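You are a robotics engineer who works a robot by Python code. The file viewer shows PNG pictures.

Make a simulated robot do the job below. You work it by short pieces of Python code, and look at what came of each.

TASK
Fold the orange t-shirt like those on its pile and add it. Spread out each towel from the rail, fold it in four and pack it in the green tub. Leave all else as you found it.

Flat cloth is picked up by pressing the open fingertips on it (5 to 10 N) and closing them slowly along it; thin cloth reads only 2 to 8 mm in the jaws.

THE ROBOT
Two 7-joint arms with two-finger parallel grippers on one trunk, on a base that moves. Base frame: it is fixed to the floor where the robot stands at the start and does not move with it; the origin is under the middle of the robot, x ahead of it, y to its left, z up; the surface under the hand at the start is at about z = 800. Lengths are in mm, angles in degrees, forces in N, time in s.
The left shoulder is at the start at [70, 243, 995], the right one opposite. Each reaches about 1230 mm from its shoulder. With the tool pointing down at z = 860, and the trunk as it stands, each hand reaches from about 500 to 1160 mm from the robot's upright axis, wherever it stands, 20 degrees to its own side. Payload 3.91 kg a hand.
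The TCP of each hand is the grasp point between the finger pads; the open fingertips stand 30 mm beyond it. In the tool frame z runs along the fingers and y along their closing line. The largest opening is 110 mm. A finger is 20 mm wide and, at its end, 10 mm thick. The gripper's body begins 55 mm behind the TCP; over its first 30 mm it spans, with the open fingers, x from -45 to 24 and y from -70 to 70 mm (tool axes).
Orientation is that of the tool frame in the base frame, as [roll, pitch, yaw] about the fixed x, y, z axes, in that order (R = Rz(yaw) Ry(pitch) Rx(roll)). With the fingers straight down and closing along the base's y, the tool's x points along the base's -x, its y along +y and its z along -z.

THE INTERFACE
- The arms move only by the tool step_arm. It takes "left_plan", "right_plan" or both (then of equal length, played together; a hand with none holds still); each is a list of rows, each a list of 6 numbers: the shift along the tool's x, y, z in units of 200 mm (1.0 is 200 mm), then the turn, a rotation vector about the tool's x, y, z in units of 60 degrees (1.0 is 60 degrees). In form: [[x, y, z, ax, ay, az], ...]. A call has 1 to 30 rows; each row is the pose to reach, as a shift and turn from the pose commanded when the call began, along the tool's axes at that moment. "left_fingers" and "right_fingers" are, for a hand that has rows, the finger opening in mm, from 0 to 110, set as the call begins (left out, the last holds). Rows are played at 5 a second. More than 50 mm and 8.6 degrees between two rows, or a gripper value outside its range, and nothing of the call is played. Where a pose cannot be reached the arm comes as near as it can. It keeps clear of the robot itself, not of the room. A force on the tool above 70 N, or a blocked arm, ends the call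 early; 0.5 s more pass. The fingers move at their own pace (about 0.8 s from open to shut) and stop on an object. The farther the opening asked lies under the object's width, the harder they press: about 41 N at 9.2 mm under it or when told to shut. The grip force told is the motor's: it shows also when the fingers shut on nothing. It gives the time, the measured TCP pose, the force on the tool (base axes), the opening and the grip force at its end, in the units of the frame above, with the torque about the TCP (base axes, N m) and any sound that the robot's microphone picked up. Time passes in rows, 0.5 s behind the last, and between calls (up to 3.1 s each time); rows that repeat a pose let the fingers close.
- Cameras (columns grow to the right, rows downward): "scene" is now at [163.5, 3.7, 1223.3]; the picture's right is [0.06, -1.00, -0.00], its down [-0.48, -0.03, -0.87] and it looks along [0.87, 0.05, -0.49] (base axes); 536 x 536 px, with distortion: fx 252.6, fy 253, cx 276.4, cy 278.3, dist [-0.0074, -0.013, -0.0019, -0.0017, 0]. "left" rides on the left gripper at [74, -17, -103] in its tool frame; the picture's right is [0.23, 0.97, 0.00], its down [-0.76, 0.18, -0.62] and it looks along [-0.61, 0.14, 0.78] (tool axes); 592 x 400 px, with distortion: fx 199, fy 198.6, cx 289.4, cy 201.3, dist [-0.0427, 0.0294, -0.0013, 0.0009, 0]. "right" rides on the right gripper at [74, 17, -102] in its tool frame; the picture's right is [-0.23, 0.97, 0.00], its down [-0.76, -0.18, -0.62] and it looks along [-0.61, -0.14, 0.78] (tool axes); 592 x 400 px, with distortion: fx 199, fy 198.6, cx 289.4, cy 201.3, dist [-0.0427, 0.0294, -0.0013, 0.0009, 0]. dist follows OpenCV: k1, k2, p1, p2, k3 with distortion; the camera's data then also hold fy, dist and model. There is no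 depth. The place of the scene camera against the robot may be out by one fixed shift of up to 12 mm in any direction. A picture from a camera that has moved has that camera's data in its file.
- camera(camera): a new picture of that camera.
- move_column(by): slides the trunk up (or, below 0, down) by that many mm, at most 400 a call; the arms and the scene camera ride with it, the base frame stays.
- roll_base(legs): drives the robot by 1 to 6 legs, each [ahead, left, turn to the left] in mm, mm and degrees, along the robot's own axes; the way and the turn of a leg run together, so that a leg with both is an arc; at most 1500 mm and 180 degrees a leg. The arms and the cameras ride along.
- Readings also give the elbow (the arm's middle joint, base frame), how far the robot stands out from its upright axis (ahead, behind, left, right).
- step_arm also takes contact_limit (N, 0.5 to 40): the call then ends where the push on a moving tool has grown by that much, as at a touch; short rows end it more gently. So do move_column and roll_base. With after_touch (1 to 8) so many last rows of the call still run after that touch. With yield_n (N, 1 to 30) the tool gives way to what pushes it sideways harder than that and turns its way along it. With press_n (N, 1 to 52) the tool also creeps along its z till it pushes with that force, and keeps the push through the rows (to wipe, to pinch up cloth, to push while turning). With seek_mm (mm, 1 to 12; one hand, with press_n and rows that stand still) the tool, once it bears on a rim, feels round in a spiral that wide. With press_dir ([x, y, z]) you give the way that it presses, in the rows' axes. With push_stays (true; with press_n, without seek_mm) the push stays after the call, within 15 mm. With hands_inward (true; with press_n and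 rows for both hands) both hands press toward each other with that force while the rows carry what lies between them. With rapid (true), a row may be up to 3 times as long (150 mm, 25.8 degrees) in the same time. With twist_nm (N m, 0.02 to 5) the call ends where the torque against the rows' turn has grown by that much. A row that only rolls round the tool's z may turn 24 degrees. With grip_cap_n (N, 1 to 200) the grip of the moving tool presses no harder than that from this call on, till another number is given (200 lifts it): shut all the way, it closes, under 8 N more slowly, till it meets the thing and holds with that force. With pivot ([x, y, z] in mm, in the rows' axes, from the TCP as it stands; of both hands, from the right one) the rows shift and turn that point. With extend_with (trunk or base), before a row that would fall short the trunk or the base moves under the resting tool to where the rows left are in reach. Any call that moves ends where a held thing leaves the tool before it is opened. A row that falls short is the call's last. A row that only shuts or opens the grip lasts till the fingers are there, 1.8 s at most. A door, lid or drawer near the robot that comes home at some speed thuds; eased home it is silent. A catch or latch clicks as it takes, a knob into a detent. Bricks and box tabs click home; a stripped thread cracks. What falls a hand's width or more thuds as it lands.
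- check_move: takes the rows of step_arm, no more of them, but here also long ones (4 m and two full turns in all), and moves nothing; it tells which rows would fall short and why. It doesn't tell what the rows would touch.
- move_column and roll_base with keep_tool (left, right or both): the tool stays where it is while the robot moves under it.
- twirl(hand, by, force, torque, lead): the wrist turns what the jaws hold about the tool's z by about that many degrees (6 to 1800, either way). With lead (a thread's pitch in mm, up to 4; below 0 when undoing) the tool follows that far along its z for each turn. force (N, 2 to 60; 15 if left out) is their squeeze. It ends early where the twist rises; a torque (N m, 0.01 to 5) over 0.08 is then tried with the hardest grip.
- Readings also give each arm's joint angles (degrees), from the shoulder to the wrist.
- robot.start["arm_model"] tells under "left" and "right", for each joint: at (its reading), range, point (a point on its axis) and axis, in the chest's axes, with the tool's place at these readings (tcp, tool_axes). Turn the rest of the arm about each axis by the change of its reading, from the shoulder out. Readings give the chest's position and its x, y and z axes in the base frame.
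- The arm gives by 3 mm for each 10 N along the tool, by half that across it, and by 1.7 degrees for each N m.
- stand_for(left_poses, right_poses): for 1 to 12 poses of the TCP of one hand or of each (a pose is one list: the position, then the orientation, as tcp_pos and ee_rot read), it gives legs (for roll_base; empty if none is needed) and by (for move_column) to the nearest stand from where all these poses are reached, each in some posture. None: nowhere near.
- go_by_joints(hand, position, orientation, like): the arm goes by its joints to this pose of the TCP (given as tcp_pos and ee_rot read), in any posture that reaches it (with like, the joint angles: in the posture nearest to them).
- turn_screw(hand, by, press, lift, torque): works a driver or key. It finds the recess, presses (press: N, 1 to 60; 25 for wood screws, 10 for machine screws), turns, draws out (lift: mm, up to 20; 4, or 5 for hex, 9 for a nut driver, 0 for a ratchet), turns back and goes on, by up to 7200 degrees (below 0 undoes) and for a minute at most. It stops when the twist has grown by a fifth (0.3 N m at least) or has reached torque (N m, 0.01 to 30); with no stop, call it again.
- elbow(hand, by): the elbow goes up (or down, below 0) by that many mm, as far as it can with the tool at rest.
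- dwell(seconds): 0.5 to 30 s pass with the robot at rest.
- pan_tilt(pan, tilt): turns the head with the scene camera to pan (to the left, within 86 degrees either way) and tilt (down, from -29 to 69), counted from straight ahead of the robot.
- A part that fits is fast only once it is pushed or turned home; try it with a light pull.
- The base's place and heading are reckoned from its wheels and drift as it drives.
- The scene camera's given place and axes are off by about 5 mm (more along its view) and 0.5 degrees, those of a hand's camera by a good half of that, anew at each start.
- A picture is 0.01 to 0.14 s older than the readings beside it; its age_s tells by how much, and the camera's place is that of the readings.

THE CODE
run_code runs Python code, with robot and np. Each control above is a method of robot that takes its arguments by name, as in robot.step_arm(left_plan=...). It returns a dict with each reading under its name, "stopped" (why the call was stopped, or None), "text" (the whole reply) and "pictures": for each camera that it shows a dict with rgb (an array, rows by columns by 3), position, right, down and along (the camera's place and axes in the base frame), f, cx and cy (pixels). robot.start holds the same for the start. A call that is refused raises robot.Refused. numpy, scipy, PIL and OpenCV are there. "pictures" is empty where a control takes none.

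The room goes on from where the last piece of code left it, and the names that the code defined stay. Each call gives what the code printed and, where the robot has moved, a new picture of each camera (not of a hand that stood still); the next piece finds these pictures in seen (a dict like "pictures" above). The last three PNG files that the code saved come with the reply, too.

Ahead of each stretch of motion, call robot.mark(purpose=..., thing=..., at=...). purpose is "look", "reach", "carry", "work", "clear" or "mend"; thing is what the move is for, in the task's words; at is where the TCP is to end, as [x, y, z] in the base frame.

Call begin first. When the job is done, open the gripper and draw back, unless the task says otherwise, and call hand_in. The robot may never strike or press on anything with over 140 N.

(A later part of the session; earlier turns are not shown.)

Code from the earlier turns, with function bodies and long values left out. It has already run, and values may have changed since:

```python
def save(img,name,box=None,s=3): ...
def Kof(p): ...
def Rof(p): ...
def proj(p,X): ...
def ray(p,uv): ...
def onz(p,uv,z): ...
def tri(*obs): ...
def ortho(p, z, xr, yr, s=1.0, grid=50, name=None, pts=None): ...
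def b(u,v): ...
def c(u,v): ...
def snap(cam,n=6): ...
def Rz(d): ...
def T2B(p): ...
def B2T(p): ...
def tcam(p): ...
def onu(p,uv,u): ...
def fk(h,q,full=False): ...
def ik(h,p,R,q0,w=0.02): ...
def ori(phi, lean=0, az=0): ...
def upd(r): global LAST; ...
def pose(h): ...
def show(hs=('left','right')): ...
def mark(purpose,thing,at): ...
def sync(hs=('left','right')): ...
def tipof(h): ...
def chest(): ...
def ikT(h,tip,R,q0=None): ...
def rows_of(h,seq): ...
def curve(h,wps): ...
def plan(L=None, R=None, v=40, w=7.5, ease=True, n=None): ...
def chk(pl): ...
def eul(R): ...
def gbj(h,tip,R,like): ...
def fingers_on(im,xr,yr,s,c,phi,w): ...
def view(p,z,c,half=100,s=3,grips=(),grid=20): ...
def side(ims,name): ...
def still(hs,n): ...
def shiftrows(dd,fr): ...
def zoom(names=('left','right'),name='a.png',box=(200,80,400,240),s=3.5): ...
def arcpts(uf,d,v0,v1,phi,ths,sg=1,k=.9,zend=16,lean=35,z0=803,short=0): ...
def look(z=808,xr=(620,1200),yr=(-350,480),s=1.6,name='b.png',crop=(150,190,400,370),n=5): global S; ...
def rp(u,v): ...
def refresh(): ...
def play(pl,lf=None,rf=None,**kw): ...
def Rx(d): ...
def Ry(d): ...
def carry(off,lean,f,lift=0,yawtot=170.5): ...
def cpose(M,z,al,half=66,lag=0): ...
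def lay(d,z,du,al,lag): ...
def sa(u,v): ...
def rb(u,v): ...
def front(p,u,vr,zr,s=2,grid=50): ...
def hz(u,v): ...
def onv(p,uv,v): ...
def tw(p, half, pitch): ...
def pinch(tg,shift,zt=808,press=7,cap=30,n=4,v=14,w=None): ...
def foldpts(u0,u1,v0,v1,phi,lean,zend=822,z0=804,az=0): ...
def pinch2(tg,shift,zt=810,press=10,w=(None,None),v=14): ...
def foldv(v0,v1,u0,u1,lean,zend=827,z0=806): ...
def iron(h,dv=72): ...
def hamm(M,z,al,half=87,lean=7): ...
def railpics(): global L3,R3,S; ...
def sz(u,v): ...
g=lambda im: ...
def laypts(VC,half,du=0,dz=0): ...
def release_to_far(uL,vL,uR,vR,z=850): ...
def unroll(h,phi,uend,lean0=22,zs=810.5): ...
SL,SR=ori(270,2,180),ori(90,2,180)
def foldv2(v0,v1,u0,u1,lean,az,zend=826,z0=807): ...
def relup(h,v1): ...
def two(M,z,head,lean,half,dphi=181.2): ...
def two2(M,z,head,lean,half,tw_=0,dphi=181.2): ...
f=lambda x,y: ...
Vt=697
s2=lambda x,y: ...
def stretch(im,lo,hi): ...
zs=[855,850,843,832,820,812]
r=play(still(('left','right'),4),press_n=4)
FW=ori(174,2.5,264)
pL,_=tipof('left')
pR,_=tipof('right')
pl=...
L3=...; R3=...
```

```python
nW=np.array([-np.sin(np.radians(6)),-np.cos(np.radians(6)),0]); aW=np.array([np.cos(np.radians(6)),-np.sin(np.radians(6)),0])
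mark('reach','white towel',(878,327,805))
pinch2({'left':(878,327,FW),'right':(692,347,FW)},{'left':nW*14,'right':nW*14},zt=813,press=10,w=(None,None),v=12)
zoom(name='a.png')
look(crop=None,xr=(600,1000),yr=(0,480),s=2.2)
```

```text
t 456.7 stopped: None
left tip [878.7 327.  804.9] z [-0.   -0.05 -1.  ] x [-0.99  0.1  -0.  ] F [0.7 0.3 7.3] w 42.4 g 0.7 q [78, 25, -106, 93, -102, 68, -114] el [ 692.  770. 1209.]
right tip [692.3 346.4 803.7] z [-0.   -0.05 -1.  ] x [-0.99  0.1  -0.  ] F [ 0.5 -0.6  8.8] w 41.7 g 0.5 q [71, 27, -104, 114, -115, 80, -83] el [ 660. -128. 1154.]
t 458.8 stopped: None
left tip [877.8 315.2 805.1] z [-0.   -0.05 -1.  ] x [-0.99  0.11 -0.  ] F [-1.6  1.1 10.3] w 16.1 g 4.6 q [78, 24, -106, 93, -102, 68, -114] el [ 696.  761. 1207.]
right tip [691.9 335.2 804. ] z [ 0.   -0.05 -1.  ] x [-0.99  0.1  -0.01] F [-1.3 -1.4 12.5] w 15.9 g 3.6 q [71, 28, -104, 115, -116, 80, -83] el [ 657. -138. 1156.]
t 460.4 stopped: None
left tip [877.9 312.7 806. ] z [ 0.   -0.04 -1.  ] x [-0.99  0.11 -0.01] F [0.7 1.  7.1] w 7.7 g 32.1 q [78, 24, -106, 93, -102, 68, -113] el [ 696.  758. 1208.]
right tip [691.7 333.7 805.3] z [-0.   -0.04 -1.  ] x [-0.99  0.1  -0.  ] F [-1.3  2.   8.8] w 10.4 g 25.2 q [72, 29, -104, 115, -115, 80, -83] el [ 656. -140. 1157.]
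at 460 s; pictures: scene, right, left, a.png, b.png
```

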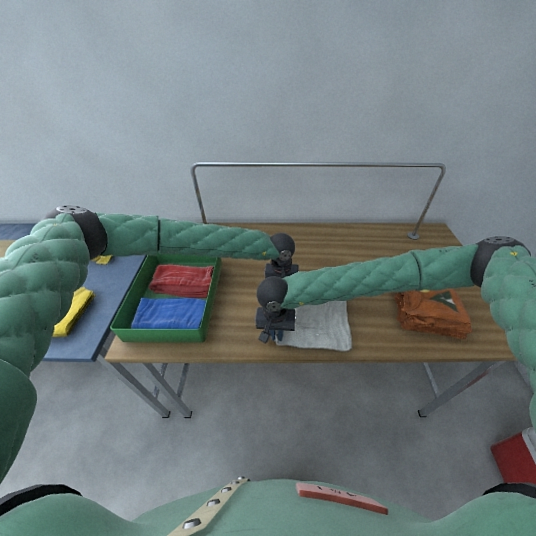

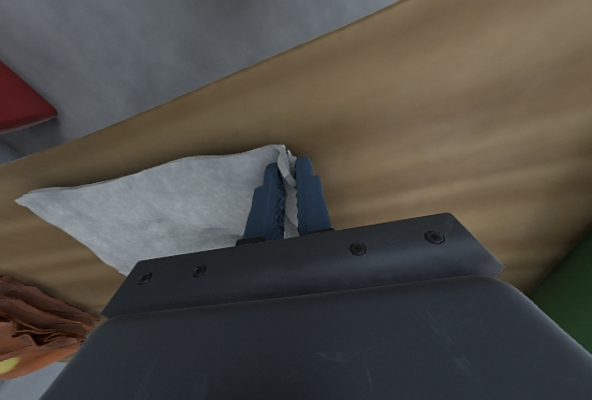

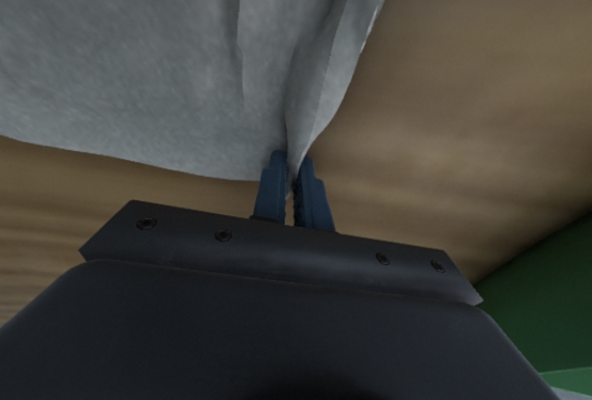

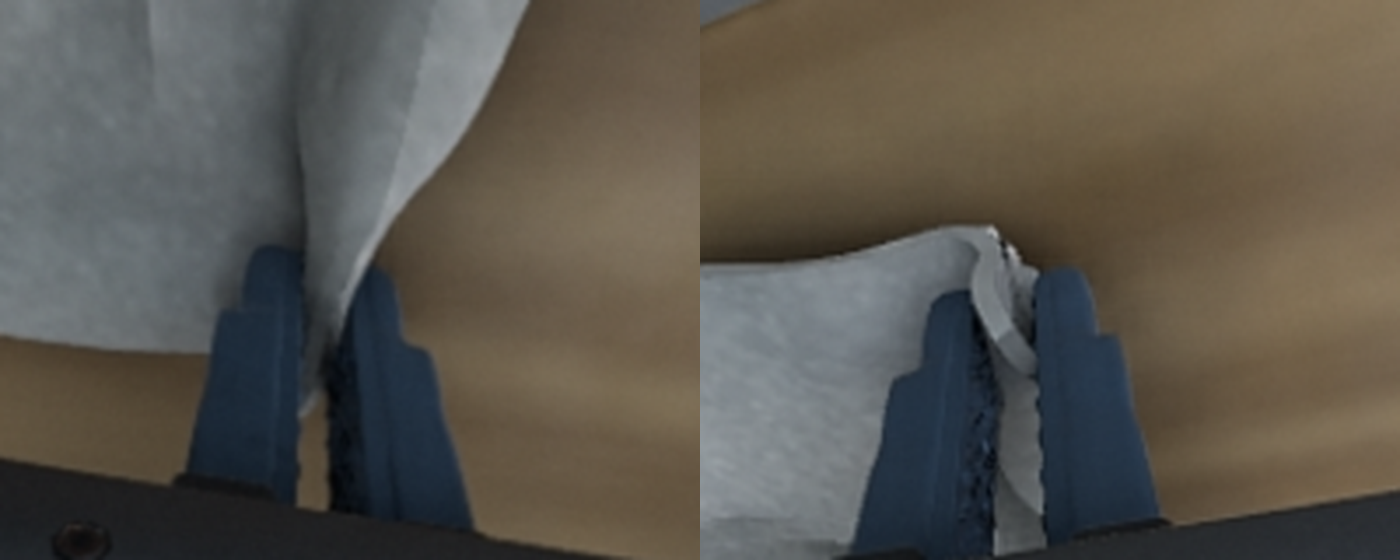

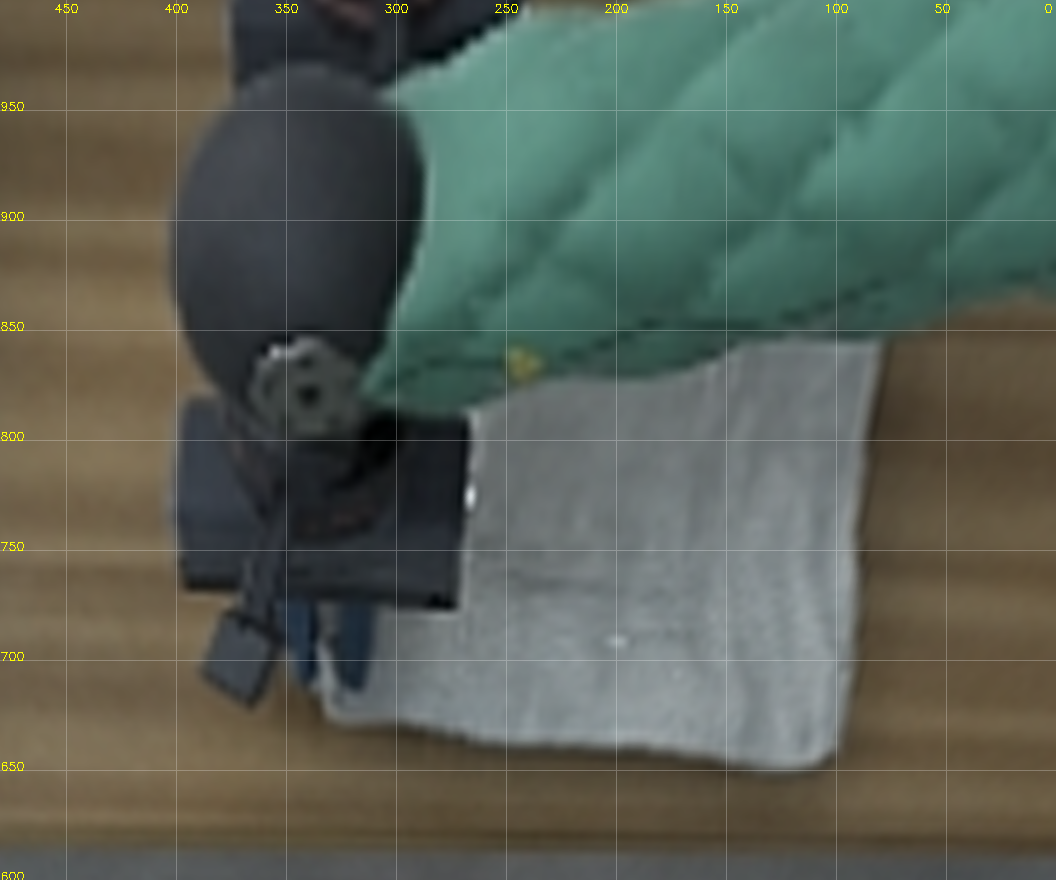

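```python
def foldn(p0,p1,phi,lean,az,zend=826,z0=807):
    p0=np.array(p0[:2],float); p1=np.array(p1,float); d=np.linalg.norm(p1-p0)/2; out=[]
    for f,hh,ln in [(.05,.2,0),(.17,.55,0),(.34,.86,.1),(.5,.95,.25),(.66,.82,.45),(.83,.48,.72),(.95,.16,.92),(1,0,1)]:
        q=p0+(p1-p0)*f; out.append(((q[0],q[1],z0+hh*d+(zend-z0)*f*f),ori(phi,lean*ln,az)))
    return out
pL,_=tipof('left'); pR,_=tipof('right')
pl=plan(L=foldn(pL,(861,127),174,20,84),R=foldn(pR,(675,148),174,20,84),v=[12,20,22,22,22,20,14,9])
if 'every row' in chk(pl)['text']:
    mark('work','white towel',(861,127,822))
    play(pl); sync(); show()
    zoom(name='b.png',box=(150,40,420,240),s=2.6)
    def relw(h):
        p,R=tipof(h)
        return [(p+nW*9+[0,0,22],ori(174,17,84)),(p+nW*12+[0,0,46],ori(174,10,84)),(p-nW*32+[0,0,48],FW)]
    pl=plan(L=relw('left'),R=relw('right'),v=[14,16,20],w=7)
    for h in pl: pl[h]=[tipof(h)]+pl[h]
    if 'every row' in chk(pl)['text']:
        mark('clear','white towel',(864,159,870))
        play(pl,lf=28,rf=28,grip_cap_n=200); sync(); show()
        L3,R3=tcam(snap('left',4)),tcam(snap('right',4))
        side([view(L3,818,(820,150),90,3.5),view(R3,818,(700,160),90,3.5)],'c.png')
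        zoom(name='a.png',box=(150,40,420,240),s=2.6)
```

```text
rows 17 every row is in reach
t 464.7 stopped: None
left tip [859.8 126.  822.1] z [ 0.04  0.34 -0.94] x [-0.99  0.1   0.  ] F [-0.6  1.   1.2] w 7.4 g 30.8 q [81, -3, -110, 74, -100, 87, -104] el [ 727.  508. 1222.]
right tip [674.4 146.6 822.3] z [ 0.04  0.34 -0.94] x [-0.99  0.11 -0.  ] F [-0.2 -0.7 -0.1] w 6.4 g 30.7 q [67, 60, -100, 126, -113, 54, -106] el [ 468. -360. 1196.]
rows 8 every row is in reach
t 467.6 stopped: None
left tip [863.5 159.5 870.1] z [-0.   -0.04 -1.  ] x [-0.99  0.1  -0.  ] F [-0.   0.5 -0.2] w 28.4 g 0.1 q [80, 11, -102, 88, -99, 74, -107] el [ 728.  639. 1224.]
right tip [677.8 179.3 870.4] z [-0.   -0.04 -1.  ] x [-0.99  0.11 -0.  ] F [-0.6 -0.5 -0.3] w 28.4 g 0.2 q [75, 48, -102, 127, -113, 80, -91] el [ 568. -286. 1213.]
at 468 s; pictures: scene, right, left, b.png, c.png, a.png
```

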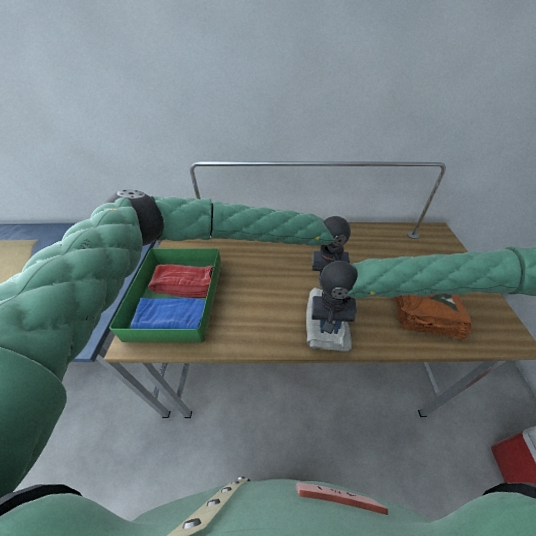

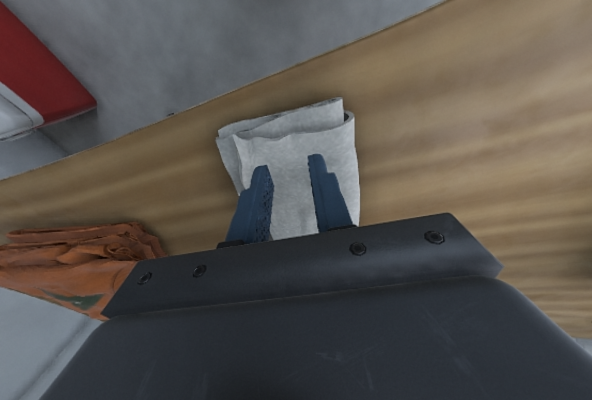

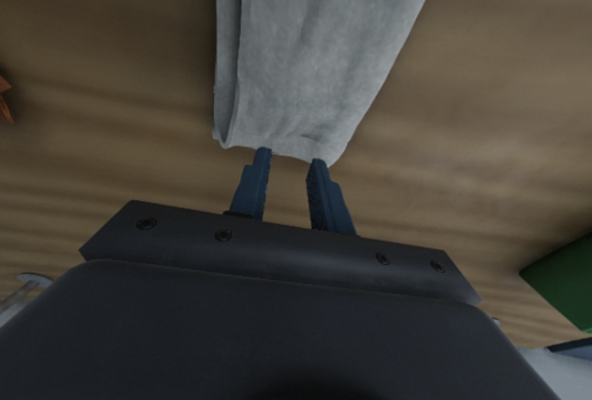

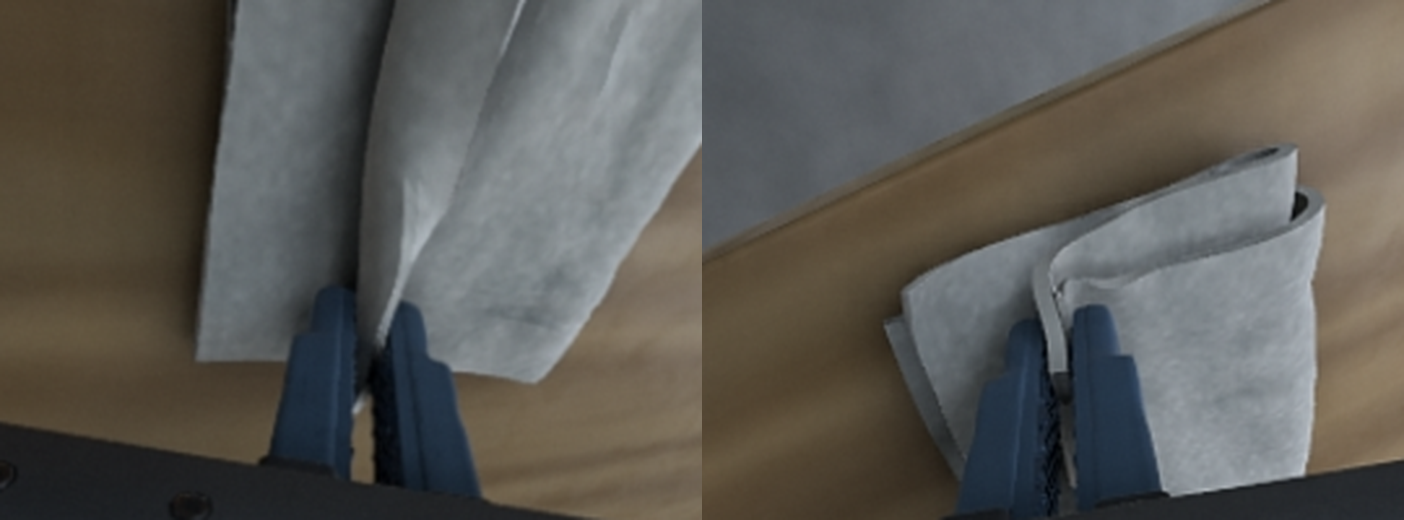

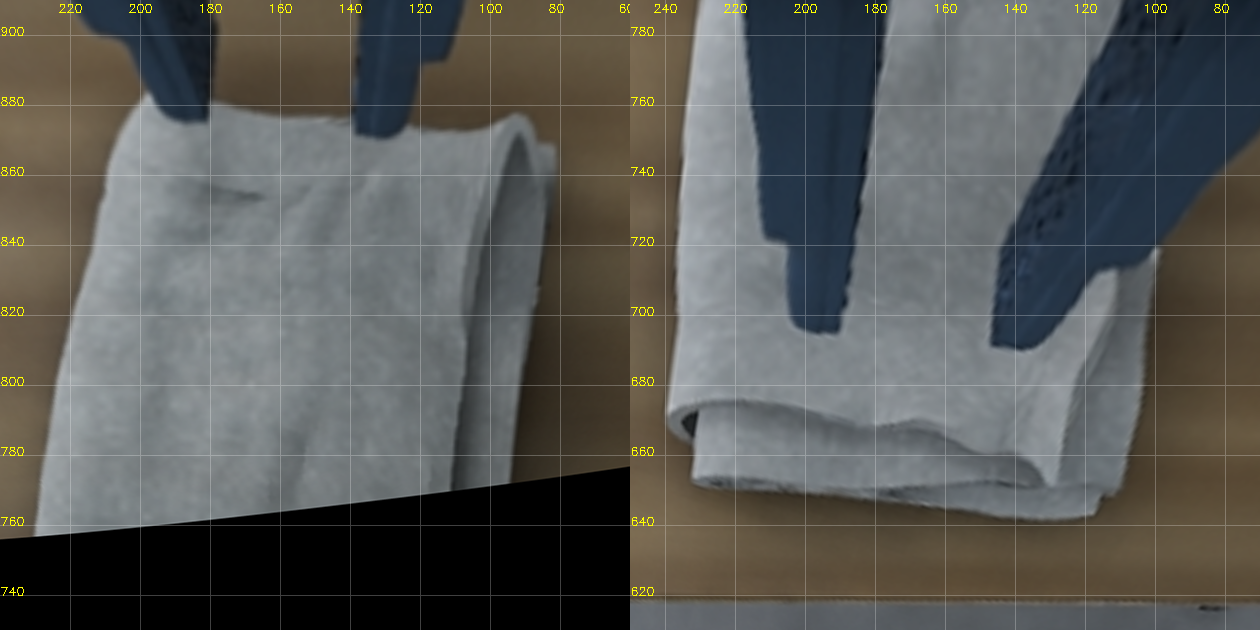

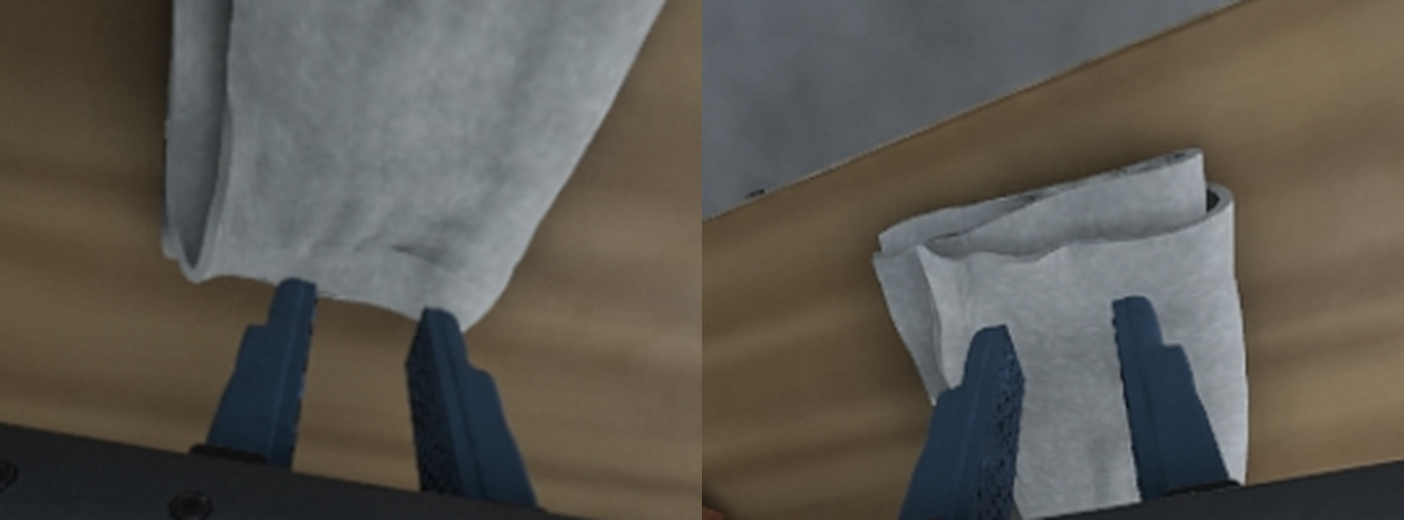

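```python
hW=-9.6; aW=np.array([np.cos(np.radians(hW)),np.sin(np.radians(hW)),0]); nW=np.array([aW[1],-aW[0],0])
GW=ori(180+hW,6,270+hW)
gL=np.array([861,209,0])+16*nW; gR=np.array([697,237,0])+16*nW
mark('reach','white towel',(gL[0],gL[1],812))
play(plan(L=[((gL[0]+1,gL[1]-6,858),GW),((gL[0],gL[1],842),GW)],R=[((gR[0]-3,gR[1]-8,858),GW),((gR[0],gR[1],842),GW)],v=16),lf=42,rf=42); sync()
L3,R3=tcam(snap('left',4)),tcam(snap('right',4))
side([view(L3,813,(840,170),70,4.5,[(gL[:2],180+hW,42)]),view(R3,813,(700,200),70,4.5,[(gR[:2],180+hW,42)])],'c.png'); show()
```

```text
t 469.4 stopped: None
left tip [859.  193.  842.4] z [-0.01 -0.1  -0.99] x [-0.99  0.17 -0.  ] F [ 0.1  0.4 -0.3] w 42.4 g 0.1 q [78, 15, -102, 90, -100, 69, -112] el [ 718.  681. 1204.]
right tip [693.9 220.7 842.1] z [-0.02 -0.11 -0.99] x [-0.99  0.16  0.  ] F [-0.3 -0.4 -0.6] w 42.4 g 0.1 q [74, 40, -103, 121, -113, 84, -86] el [ 609. -233. 1190.]
at 469 s; pictures: scene, right, left, c.png
```

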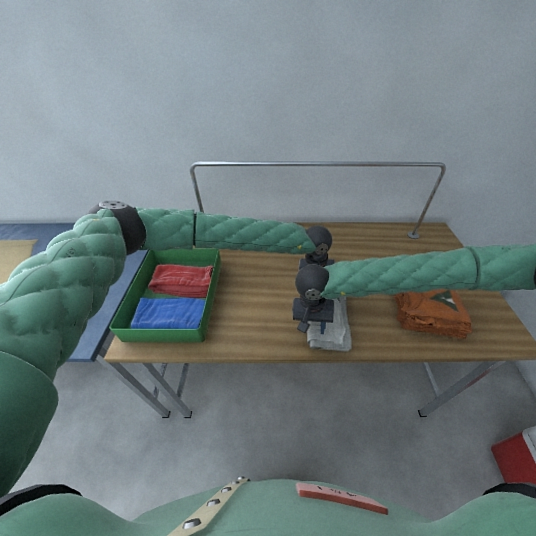

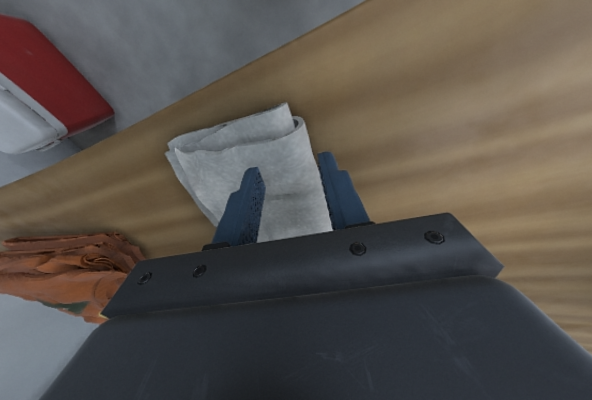

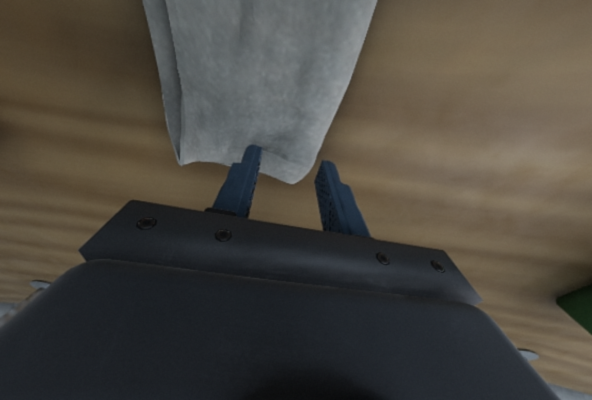

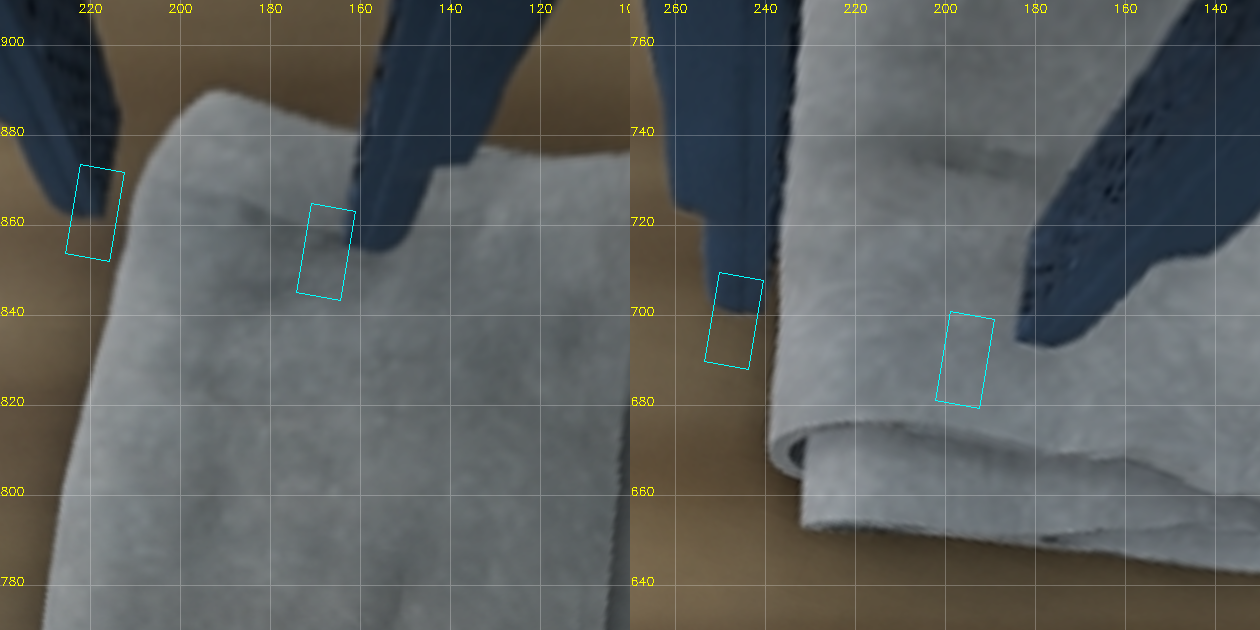

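```python
pinch2({'left':(gL[0]+2,gL[1],GW),'right':(gR[0]+1,gR[1],GW)},{'left':nW*12,'right':nW*12},zt=816,press=9,w=(None,None),v=12)
zoom(name='a.png',box=(150,40,400,240),s=2.8)
pL,_=tipof('left'); pR,_=tipof('right'); M=(pL+pR)/2; hf=np.linalg.norm((pL-pR)[:2])/2; hd=np.degrees(np.arctan2(*(pL-pR)[[1,0]])); print(M,hf,hd)
```

```text
t 472.7 stopped: None
left tip [860.1 191.5 809.4] z [-0.02 -0.11 -0.99] x [-0.99  0.17  0.01] F [0.1 1.3 6.9] w 42.4 g 0.0 q [76, 14, -103, 88, -101, 68, -113] el [ 714.  674. 1184.]
right tip [695.3 220.7 808.7] z [-0.02 -0.11 -0.99] x [-0.99  0.16  0.  ] F [-0.9  0.6  5.7] w 42.4 g 0.0 q [72, 39, -104, 119, -115, 82, -86] el [ 608. -227. 1173.]
t 474.6 stopped: None
left tip [858.  181.4 810.2] z [-0.02 -0.11 -0.99] x [-0.99  0.17  0.  ] F [-1.7  0.7  8.9] w 21.3 g 5.1 q [76, 14, -103, 87, -101, 68, -113] el [ 716.  665. 1184.]
right tip [694.  211.4 808.8] z [-0.02 -0.11 -0.99] x [-0.99  0.17  0.  ] F [-0.8 -2.4 10.5] w 19.2 g 5.1 q [72, 40, -104, 119, -116, 82, -87] el [ 602. -235. 1175.]
t 476.0 stopped: None
left tip [857.6 178.8 811.8] z [-0.02 -0.1  -0.99] x [-0.99  0.17  0.  ] F [-1.5  1.9  7.1] w 11.8 g 24.6 q [76, 13, -103, 87, -101, 68, -113] el [ 717.  661. 1186.]
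right tip [693.7 209.8 810.4] z [-0.01 -0.1  -0.99] x [-0.99  0.17 -0.  ] F [2.3 0.6 5.8] w 9.3 g 26.5 q [72, 41, -104, 120, -116, 82, -87] el [ 600. -238. 1176.]
[775.63904927 194.27795839 811.06434314] 83.4911073108987 -10.752704259529454
at 476 s; pictures: scene, right, left, a.png
```

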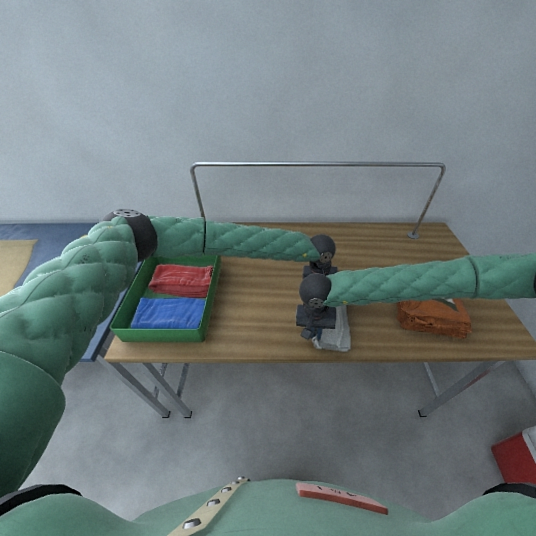

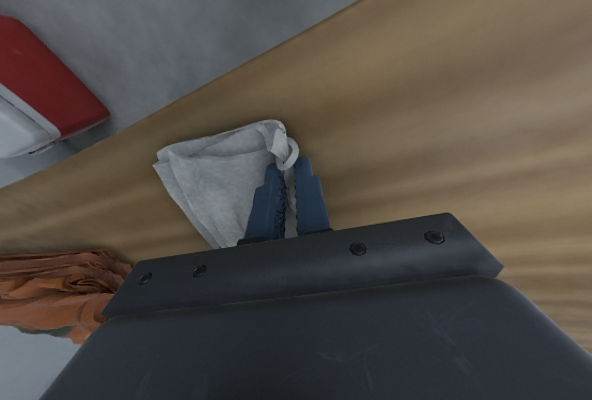

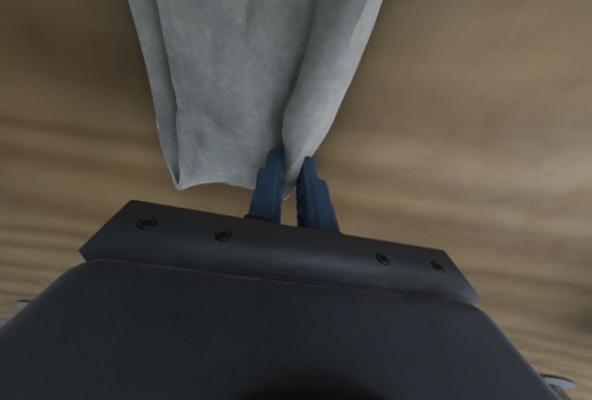

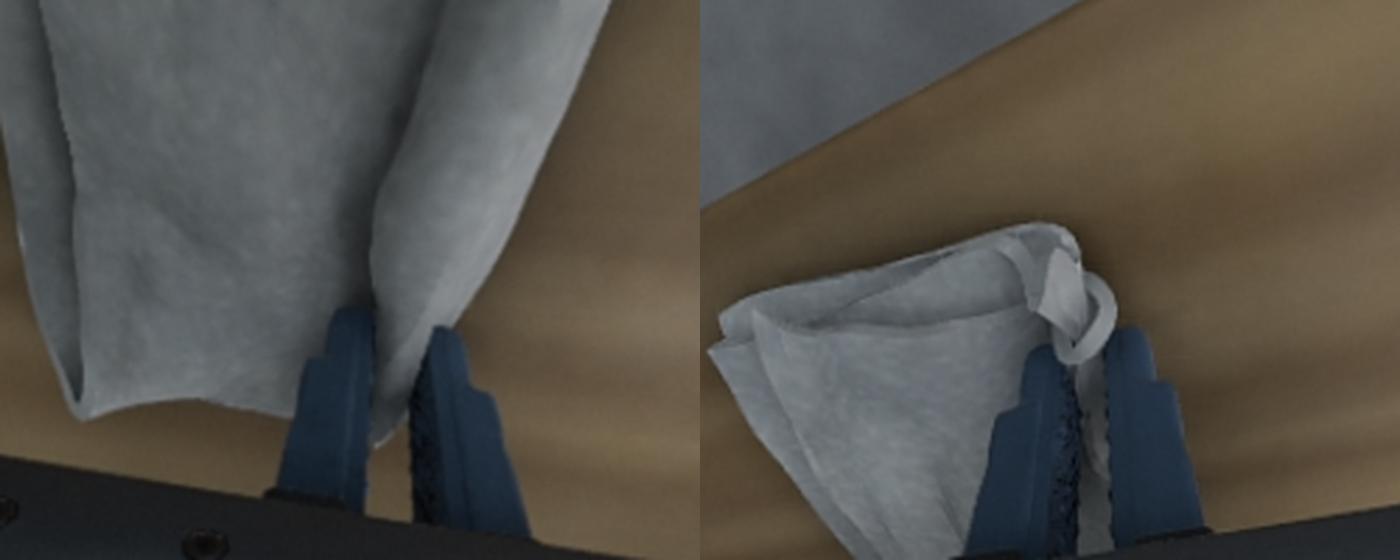

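```python
dphi=180+hW-hd
P=[two2(M+nW*10,850,hd,5,hf,0,dphi),two2(M+nW*24,915,hd,2,hf,0,dphi),two2(M+[4,12,0],995,hd+7,0,hf,0,dphi),two2((808,340),1040,28,0,hf,2,dphi),two2((850,565),1048,70,0,hf,13,dphi),two2((880,Vt),1020,90,0,hf,26,dphi)]
pl=plan(L=[p[0] for p in P],R=[p[1] for p in P],v=[16,24,30,36,36,26],w=6.5)
if 'every row' in chk(pl)['text']:
    mark('carry','white towel',(880,781,1020))
    play(pl); sync(); show()
    S=tcam(snap('scene',5)); save(S['rgb'],'a.png',(70,170,270,360),6)
    L3,R3=tcam(snap('left',4)),tcam(snap('right',4))
    side([view(L3,880,(850,690),190,1.7,grid=50),view(R3,880,(850,690),190,1.7,grid=50)],'c.png')
```

```text
rows 28 every row is in reach
t 482.8 stopped: None
left tip [ 881.   781.4 1017.7] z [-0. -0. -1.] x [ 0.02 -1.    0.  ] F [ 0.1 -0.3 -0.4] w 11.0 g 21.4 q [90, 66, -98, 103, -92, 82, -51] el [ 458. 1052. 1315.]
right tip [ 880.   612.6 1016.8] z [ 0. -0. -1.] x [-0.42 -0.91  0.  ] F [-0.8 -0.1 -0.7] w 8.0 g 30.4 q [86, 0, -93, 79, -94, 86, -166] el [ 734.  125. 1282.]
at 483 s; pictures: scene, right, left, a.png, c.png
```

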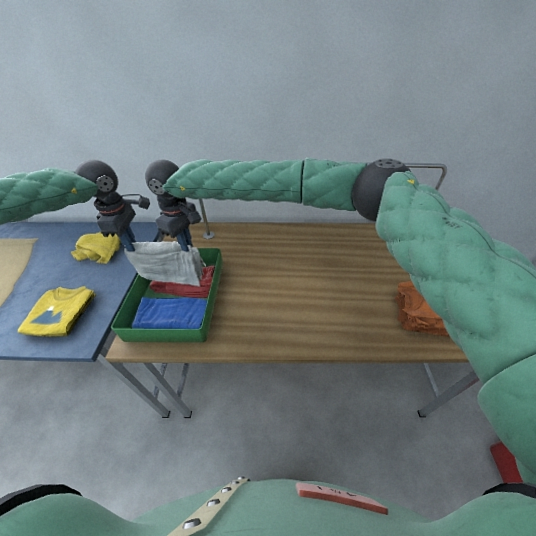

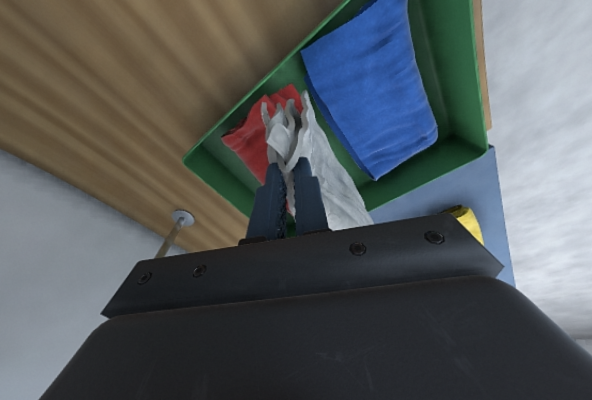

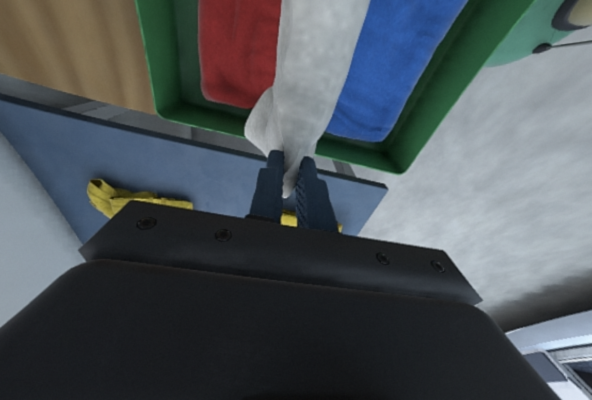

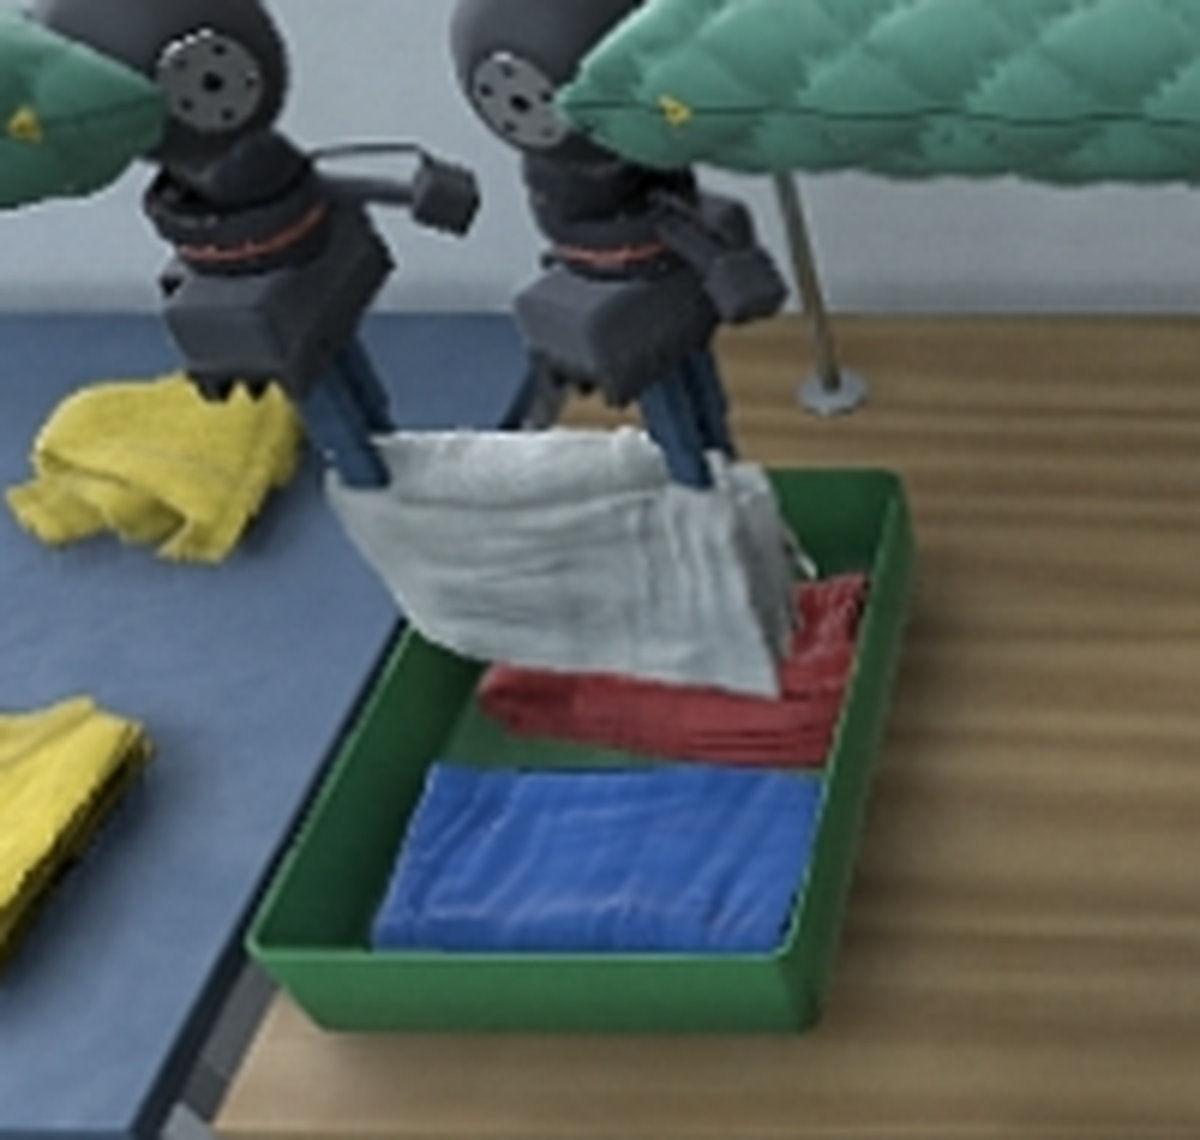

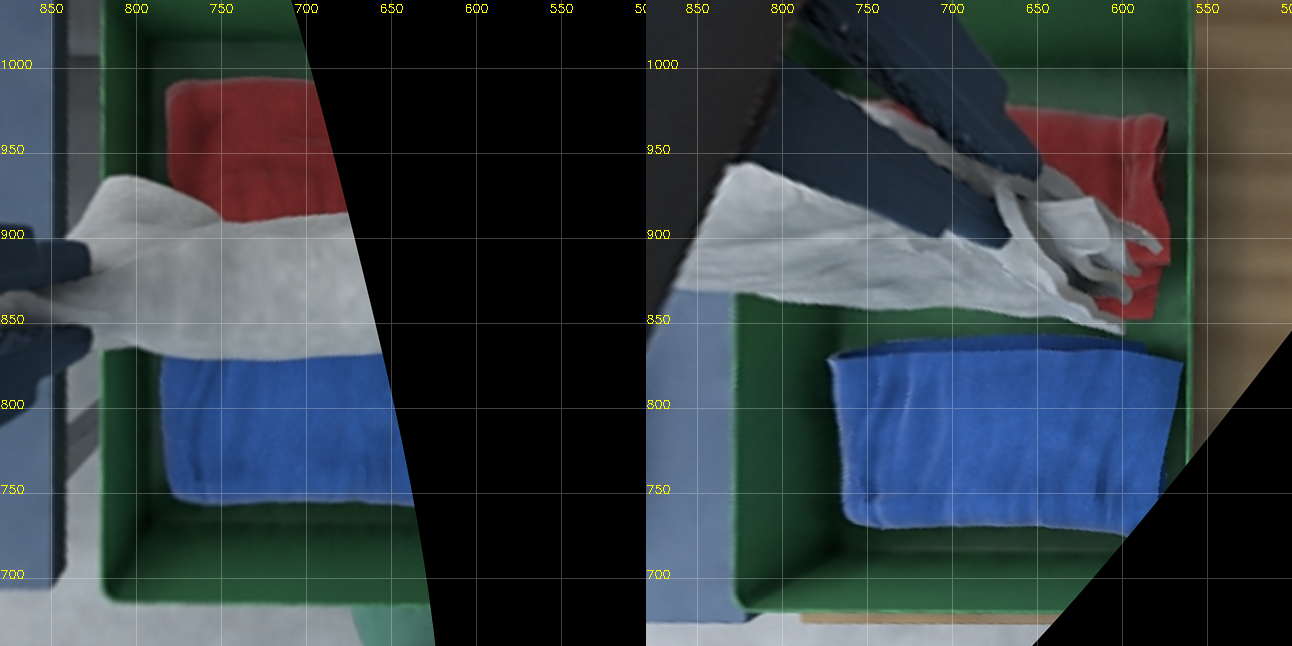

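```python
print('near corner',tri((S,f(780,697)),(R3,(305,92))))
print('far corner',tri((S,f(815,575)),(R3,(264,103))))
for px in [(430,640),(570,668),(700,688)]: print(px,[onu(S,f(*px),u)[0].round(0).tolist() for u in (850,865,880)])
save(g(R3['rgb']),'a.png',(230,60,380,240),6); save(g(L3['rgb']),'b.png',(200,0,400,220),5)
```

```text
near corner (array([846.2, 594.5, 888.1]), [4.7, 4.7])
far corner (array([878.6, 568.4, 949.7]), [4.5, 4.5])
(430, 640) [[850.0, 769.0, 931.0], [865.0, 780.0, 915.0], [880.0, 791.0, 899.0]]
(570, 668) [[850.0, 701.0, 908.0], [865.0, 710.0, 892.0], [880.0, 720.0, 876.0]]
(700, 688) [[850.0, 634.0, 892.0], [865.0, 642.0, 875.0], [880.0, 649.0, 859.0]]
at 483 s; pictures: a.png, b.png
```

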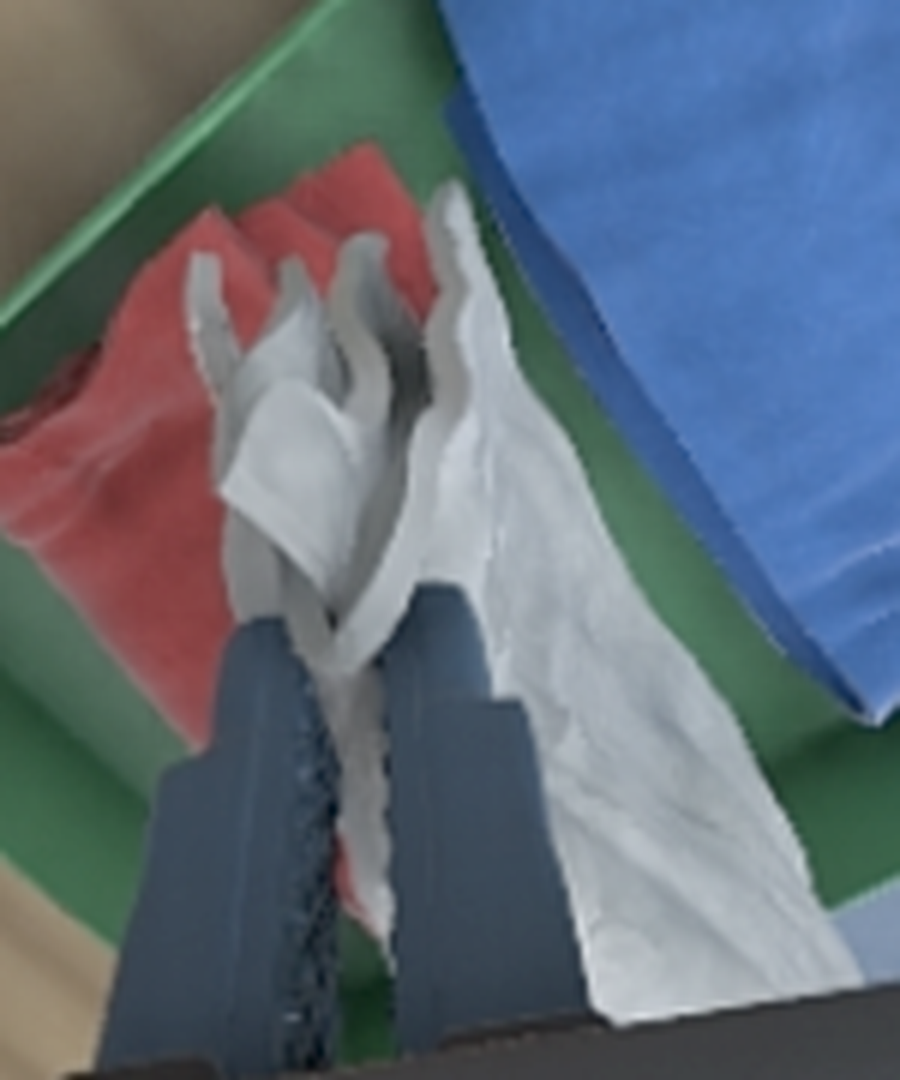

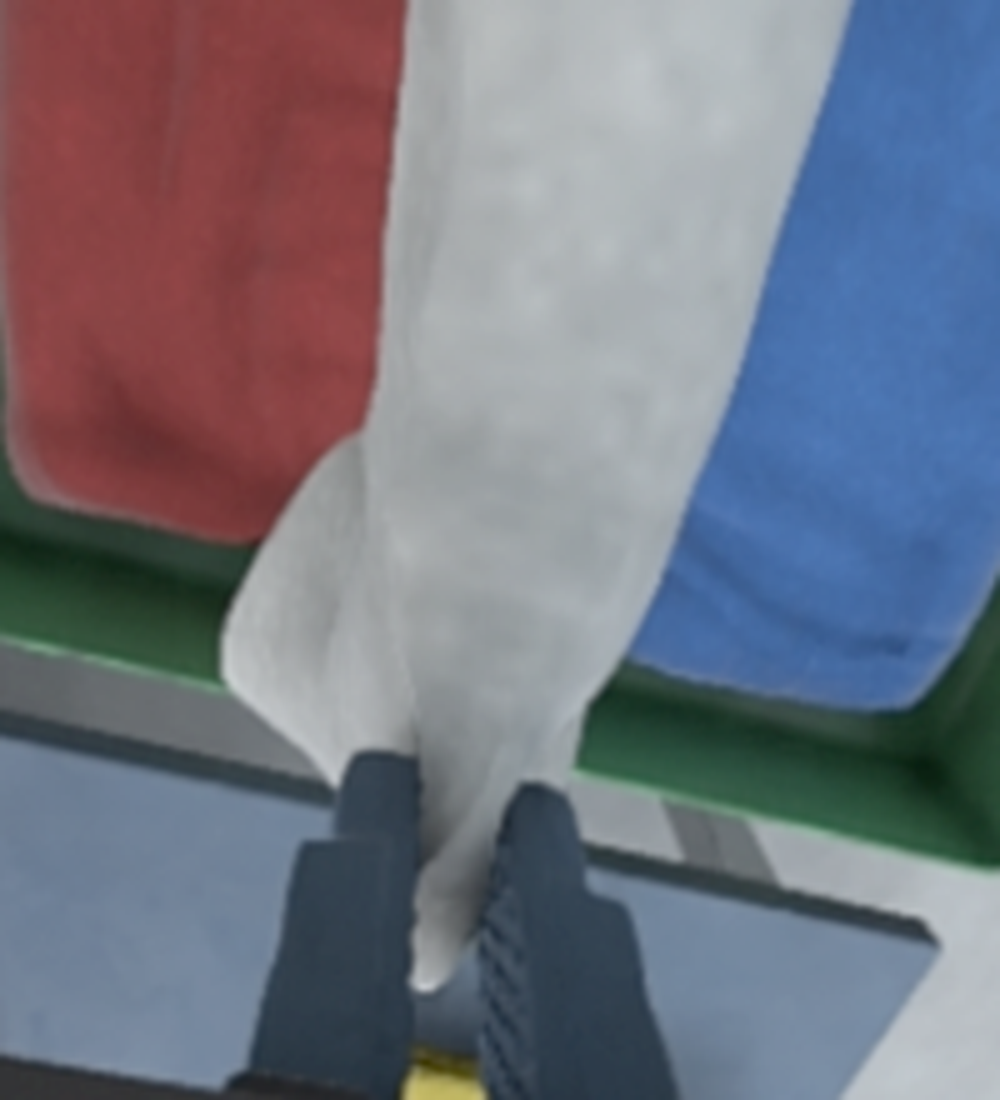

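```python
Lp=[(895,975),(897,945),(882,929),(850,918),(815,907),(792,897),(796,893),(788,883),(762,857),(740,839)]
Rp=[(895,985),(899,964),(885,946),(850,935),(810,923),(774,910),(810,912),(806,898),(778,867),(758,842)]
TW=[28,30,28,24,21,19,22,22,19,17]
L=[];R=[]
for (ul,zl),(ur,zr),t_ in zip(Lp,Rp,TW):
    dv=np.sqrt((2*hf)**2-(ul-ur)**2-(zl-zr)**2)/2
    L.append(((ul,696+dv,zl),ori(271))); R.append(((ur,696-dv,zr),ori(271-t_)))
pl=plan(L=L,R=R,v=[24,20,14,18,20,18,16,12,18,13],w=6.5)
if 'every row' in chk(pl)['text']:
    mark('carry','white towel',(740,779,839))
    play(pl); sync(); show()
    S=tcam(snap('scene',5)); save(S['rgb'],'a.png',(70,200,270,360),6)
    L3,R3=tcam(snap('left',4)),tcam(snap('right',4))
    side([view(L3,830,(800,690),160,2,grid=50),view(R3,830,(800,690),160,2,grid=50)],'c.png')
    zoom(name='b.png',box=(130,40,400,250),s=2.6)
```

```text
rows 22 every row is in reach
t 488.1 stopped: None
left tip [740.2 777.9 839.5] z [-0. -0. -1.] x [ 0.02 -1.    0.  ] F [ 1.1 -0.3  1.2] w 10.8 g 24.5 q [77, 73, -104, 115, -106, 67, -42] el [ 390. 1080. 1268.]
right tip [757.3 613.  842.7] z [-0. -0. -1.] x [-0.28 -0.96  0.  ] F [-1.1 -0.6  2.4] w 8.0 g 30.2 q [77, 0, -103, 88, -104, 77, -163] el [ 719.  122. 1190.]
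at 488 s; pictures: scene, right, left, a.png, c.png, b.png
```

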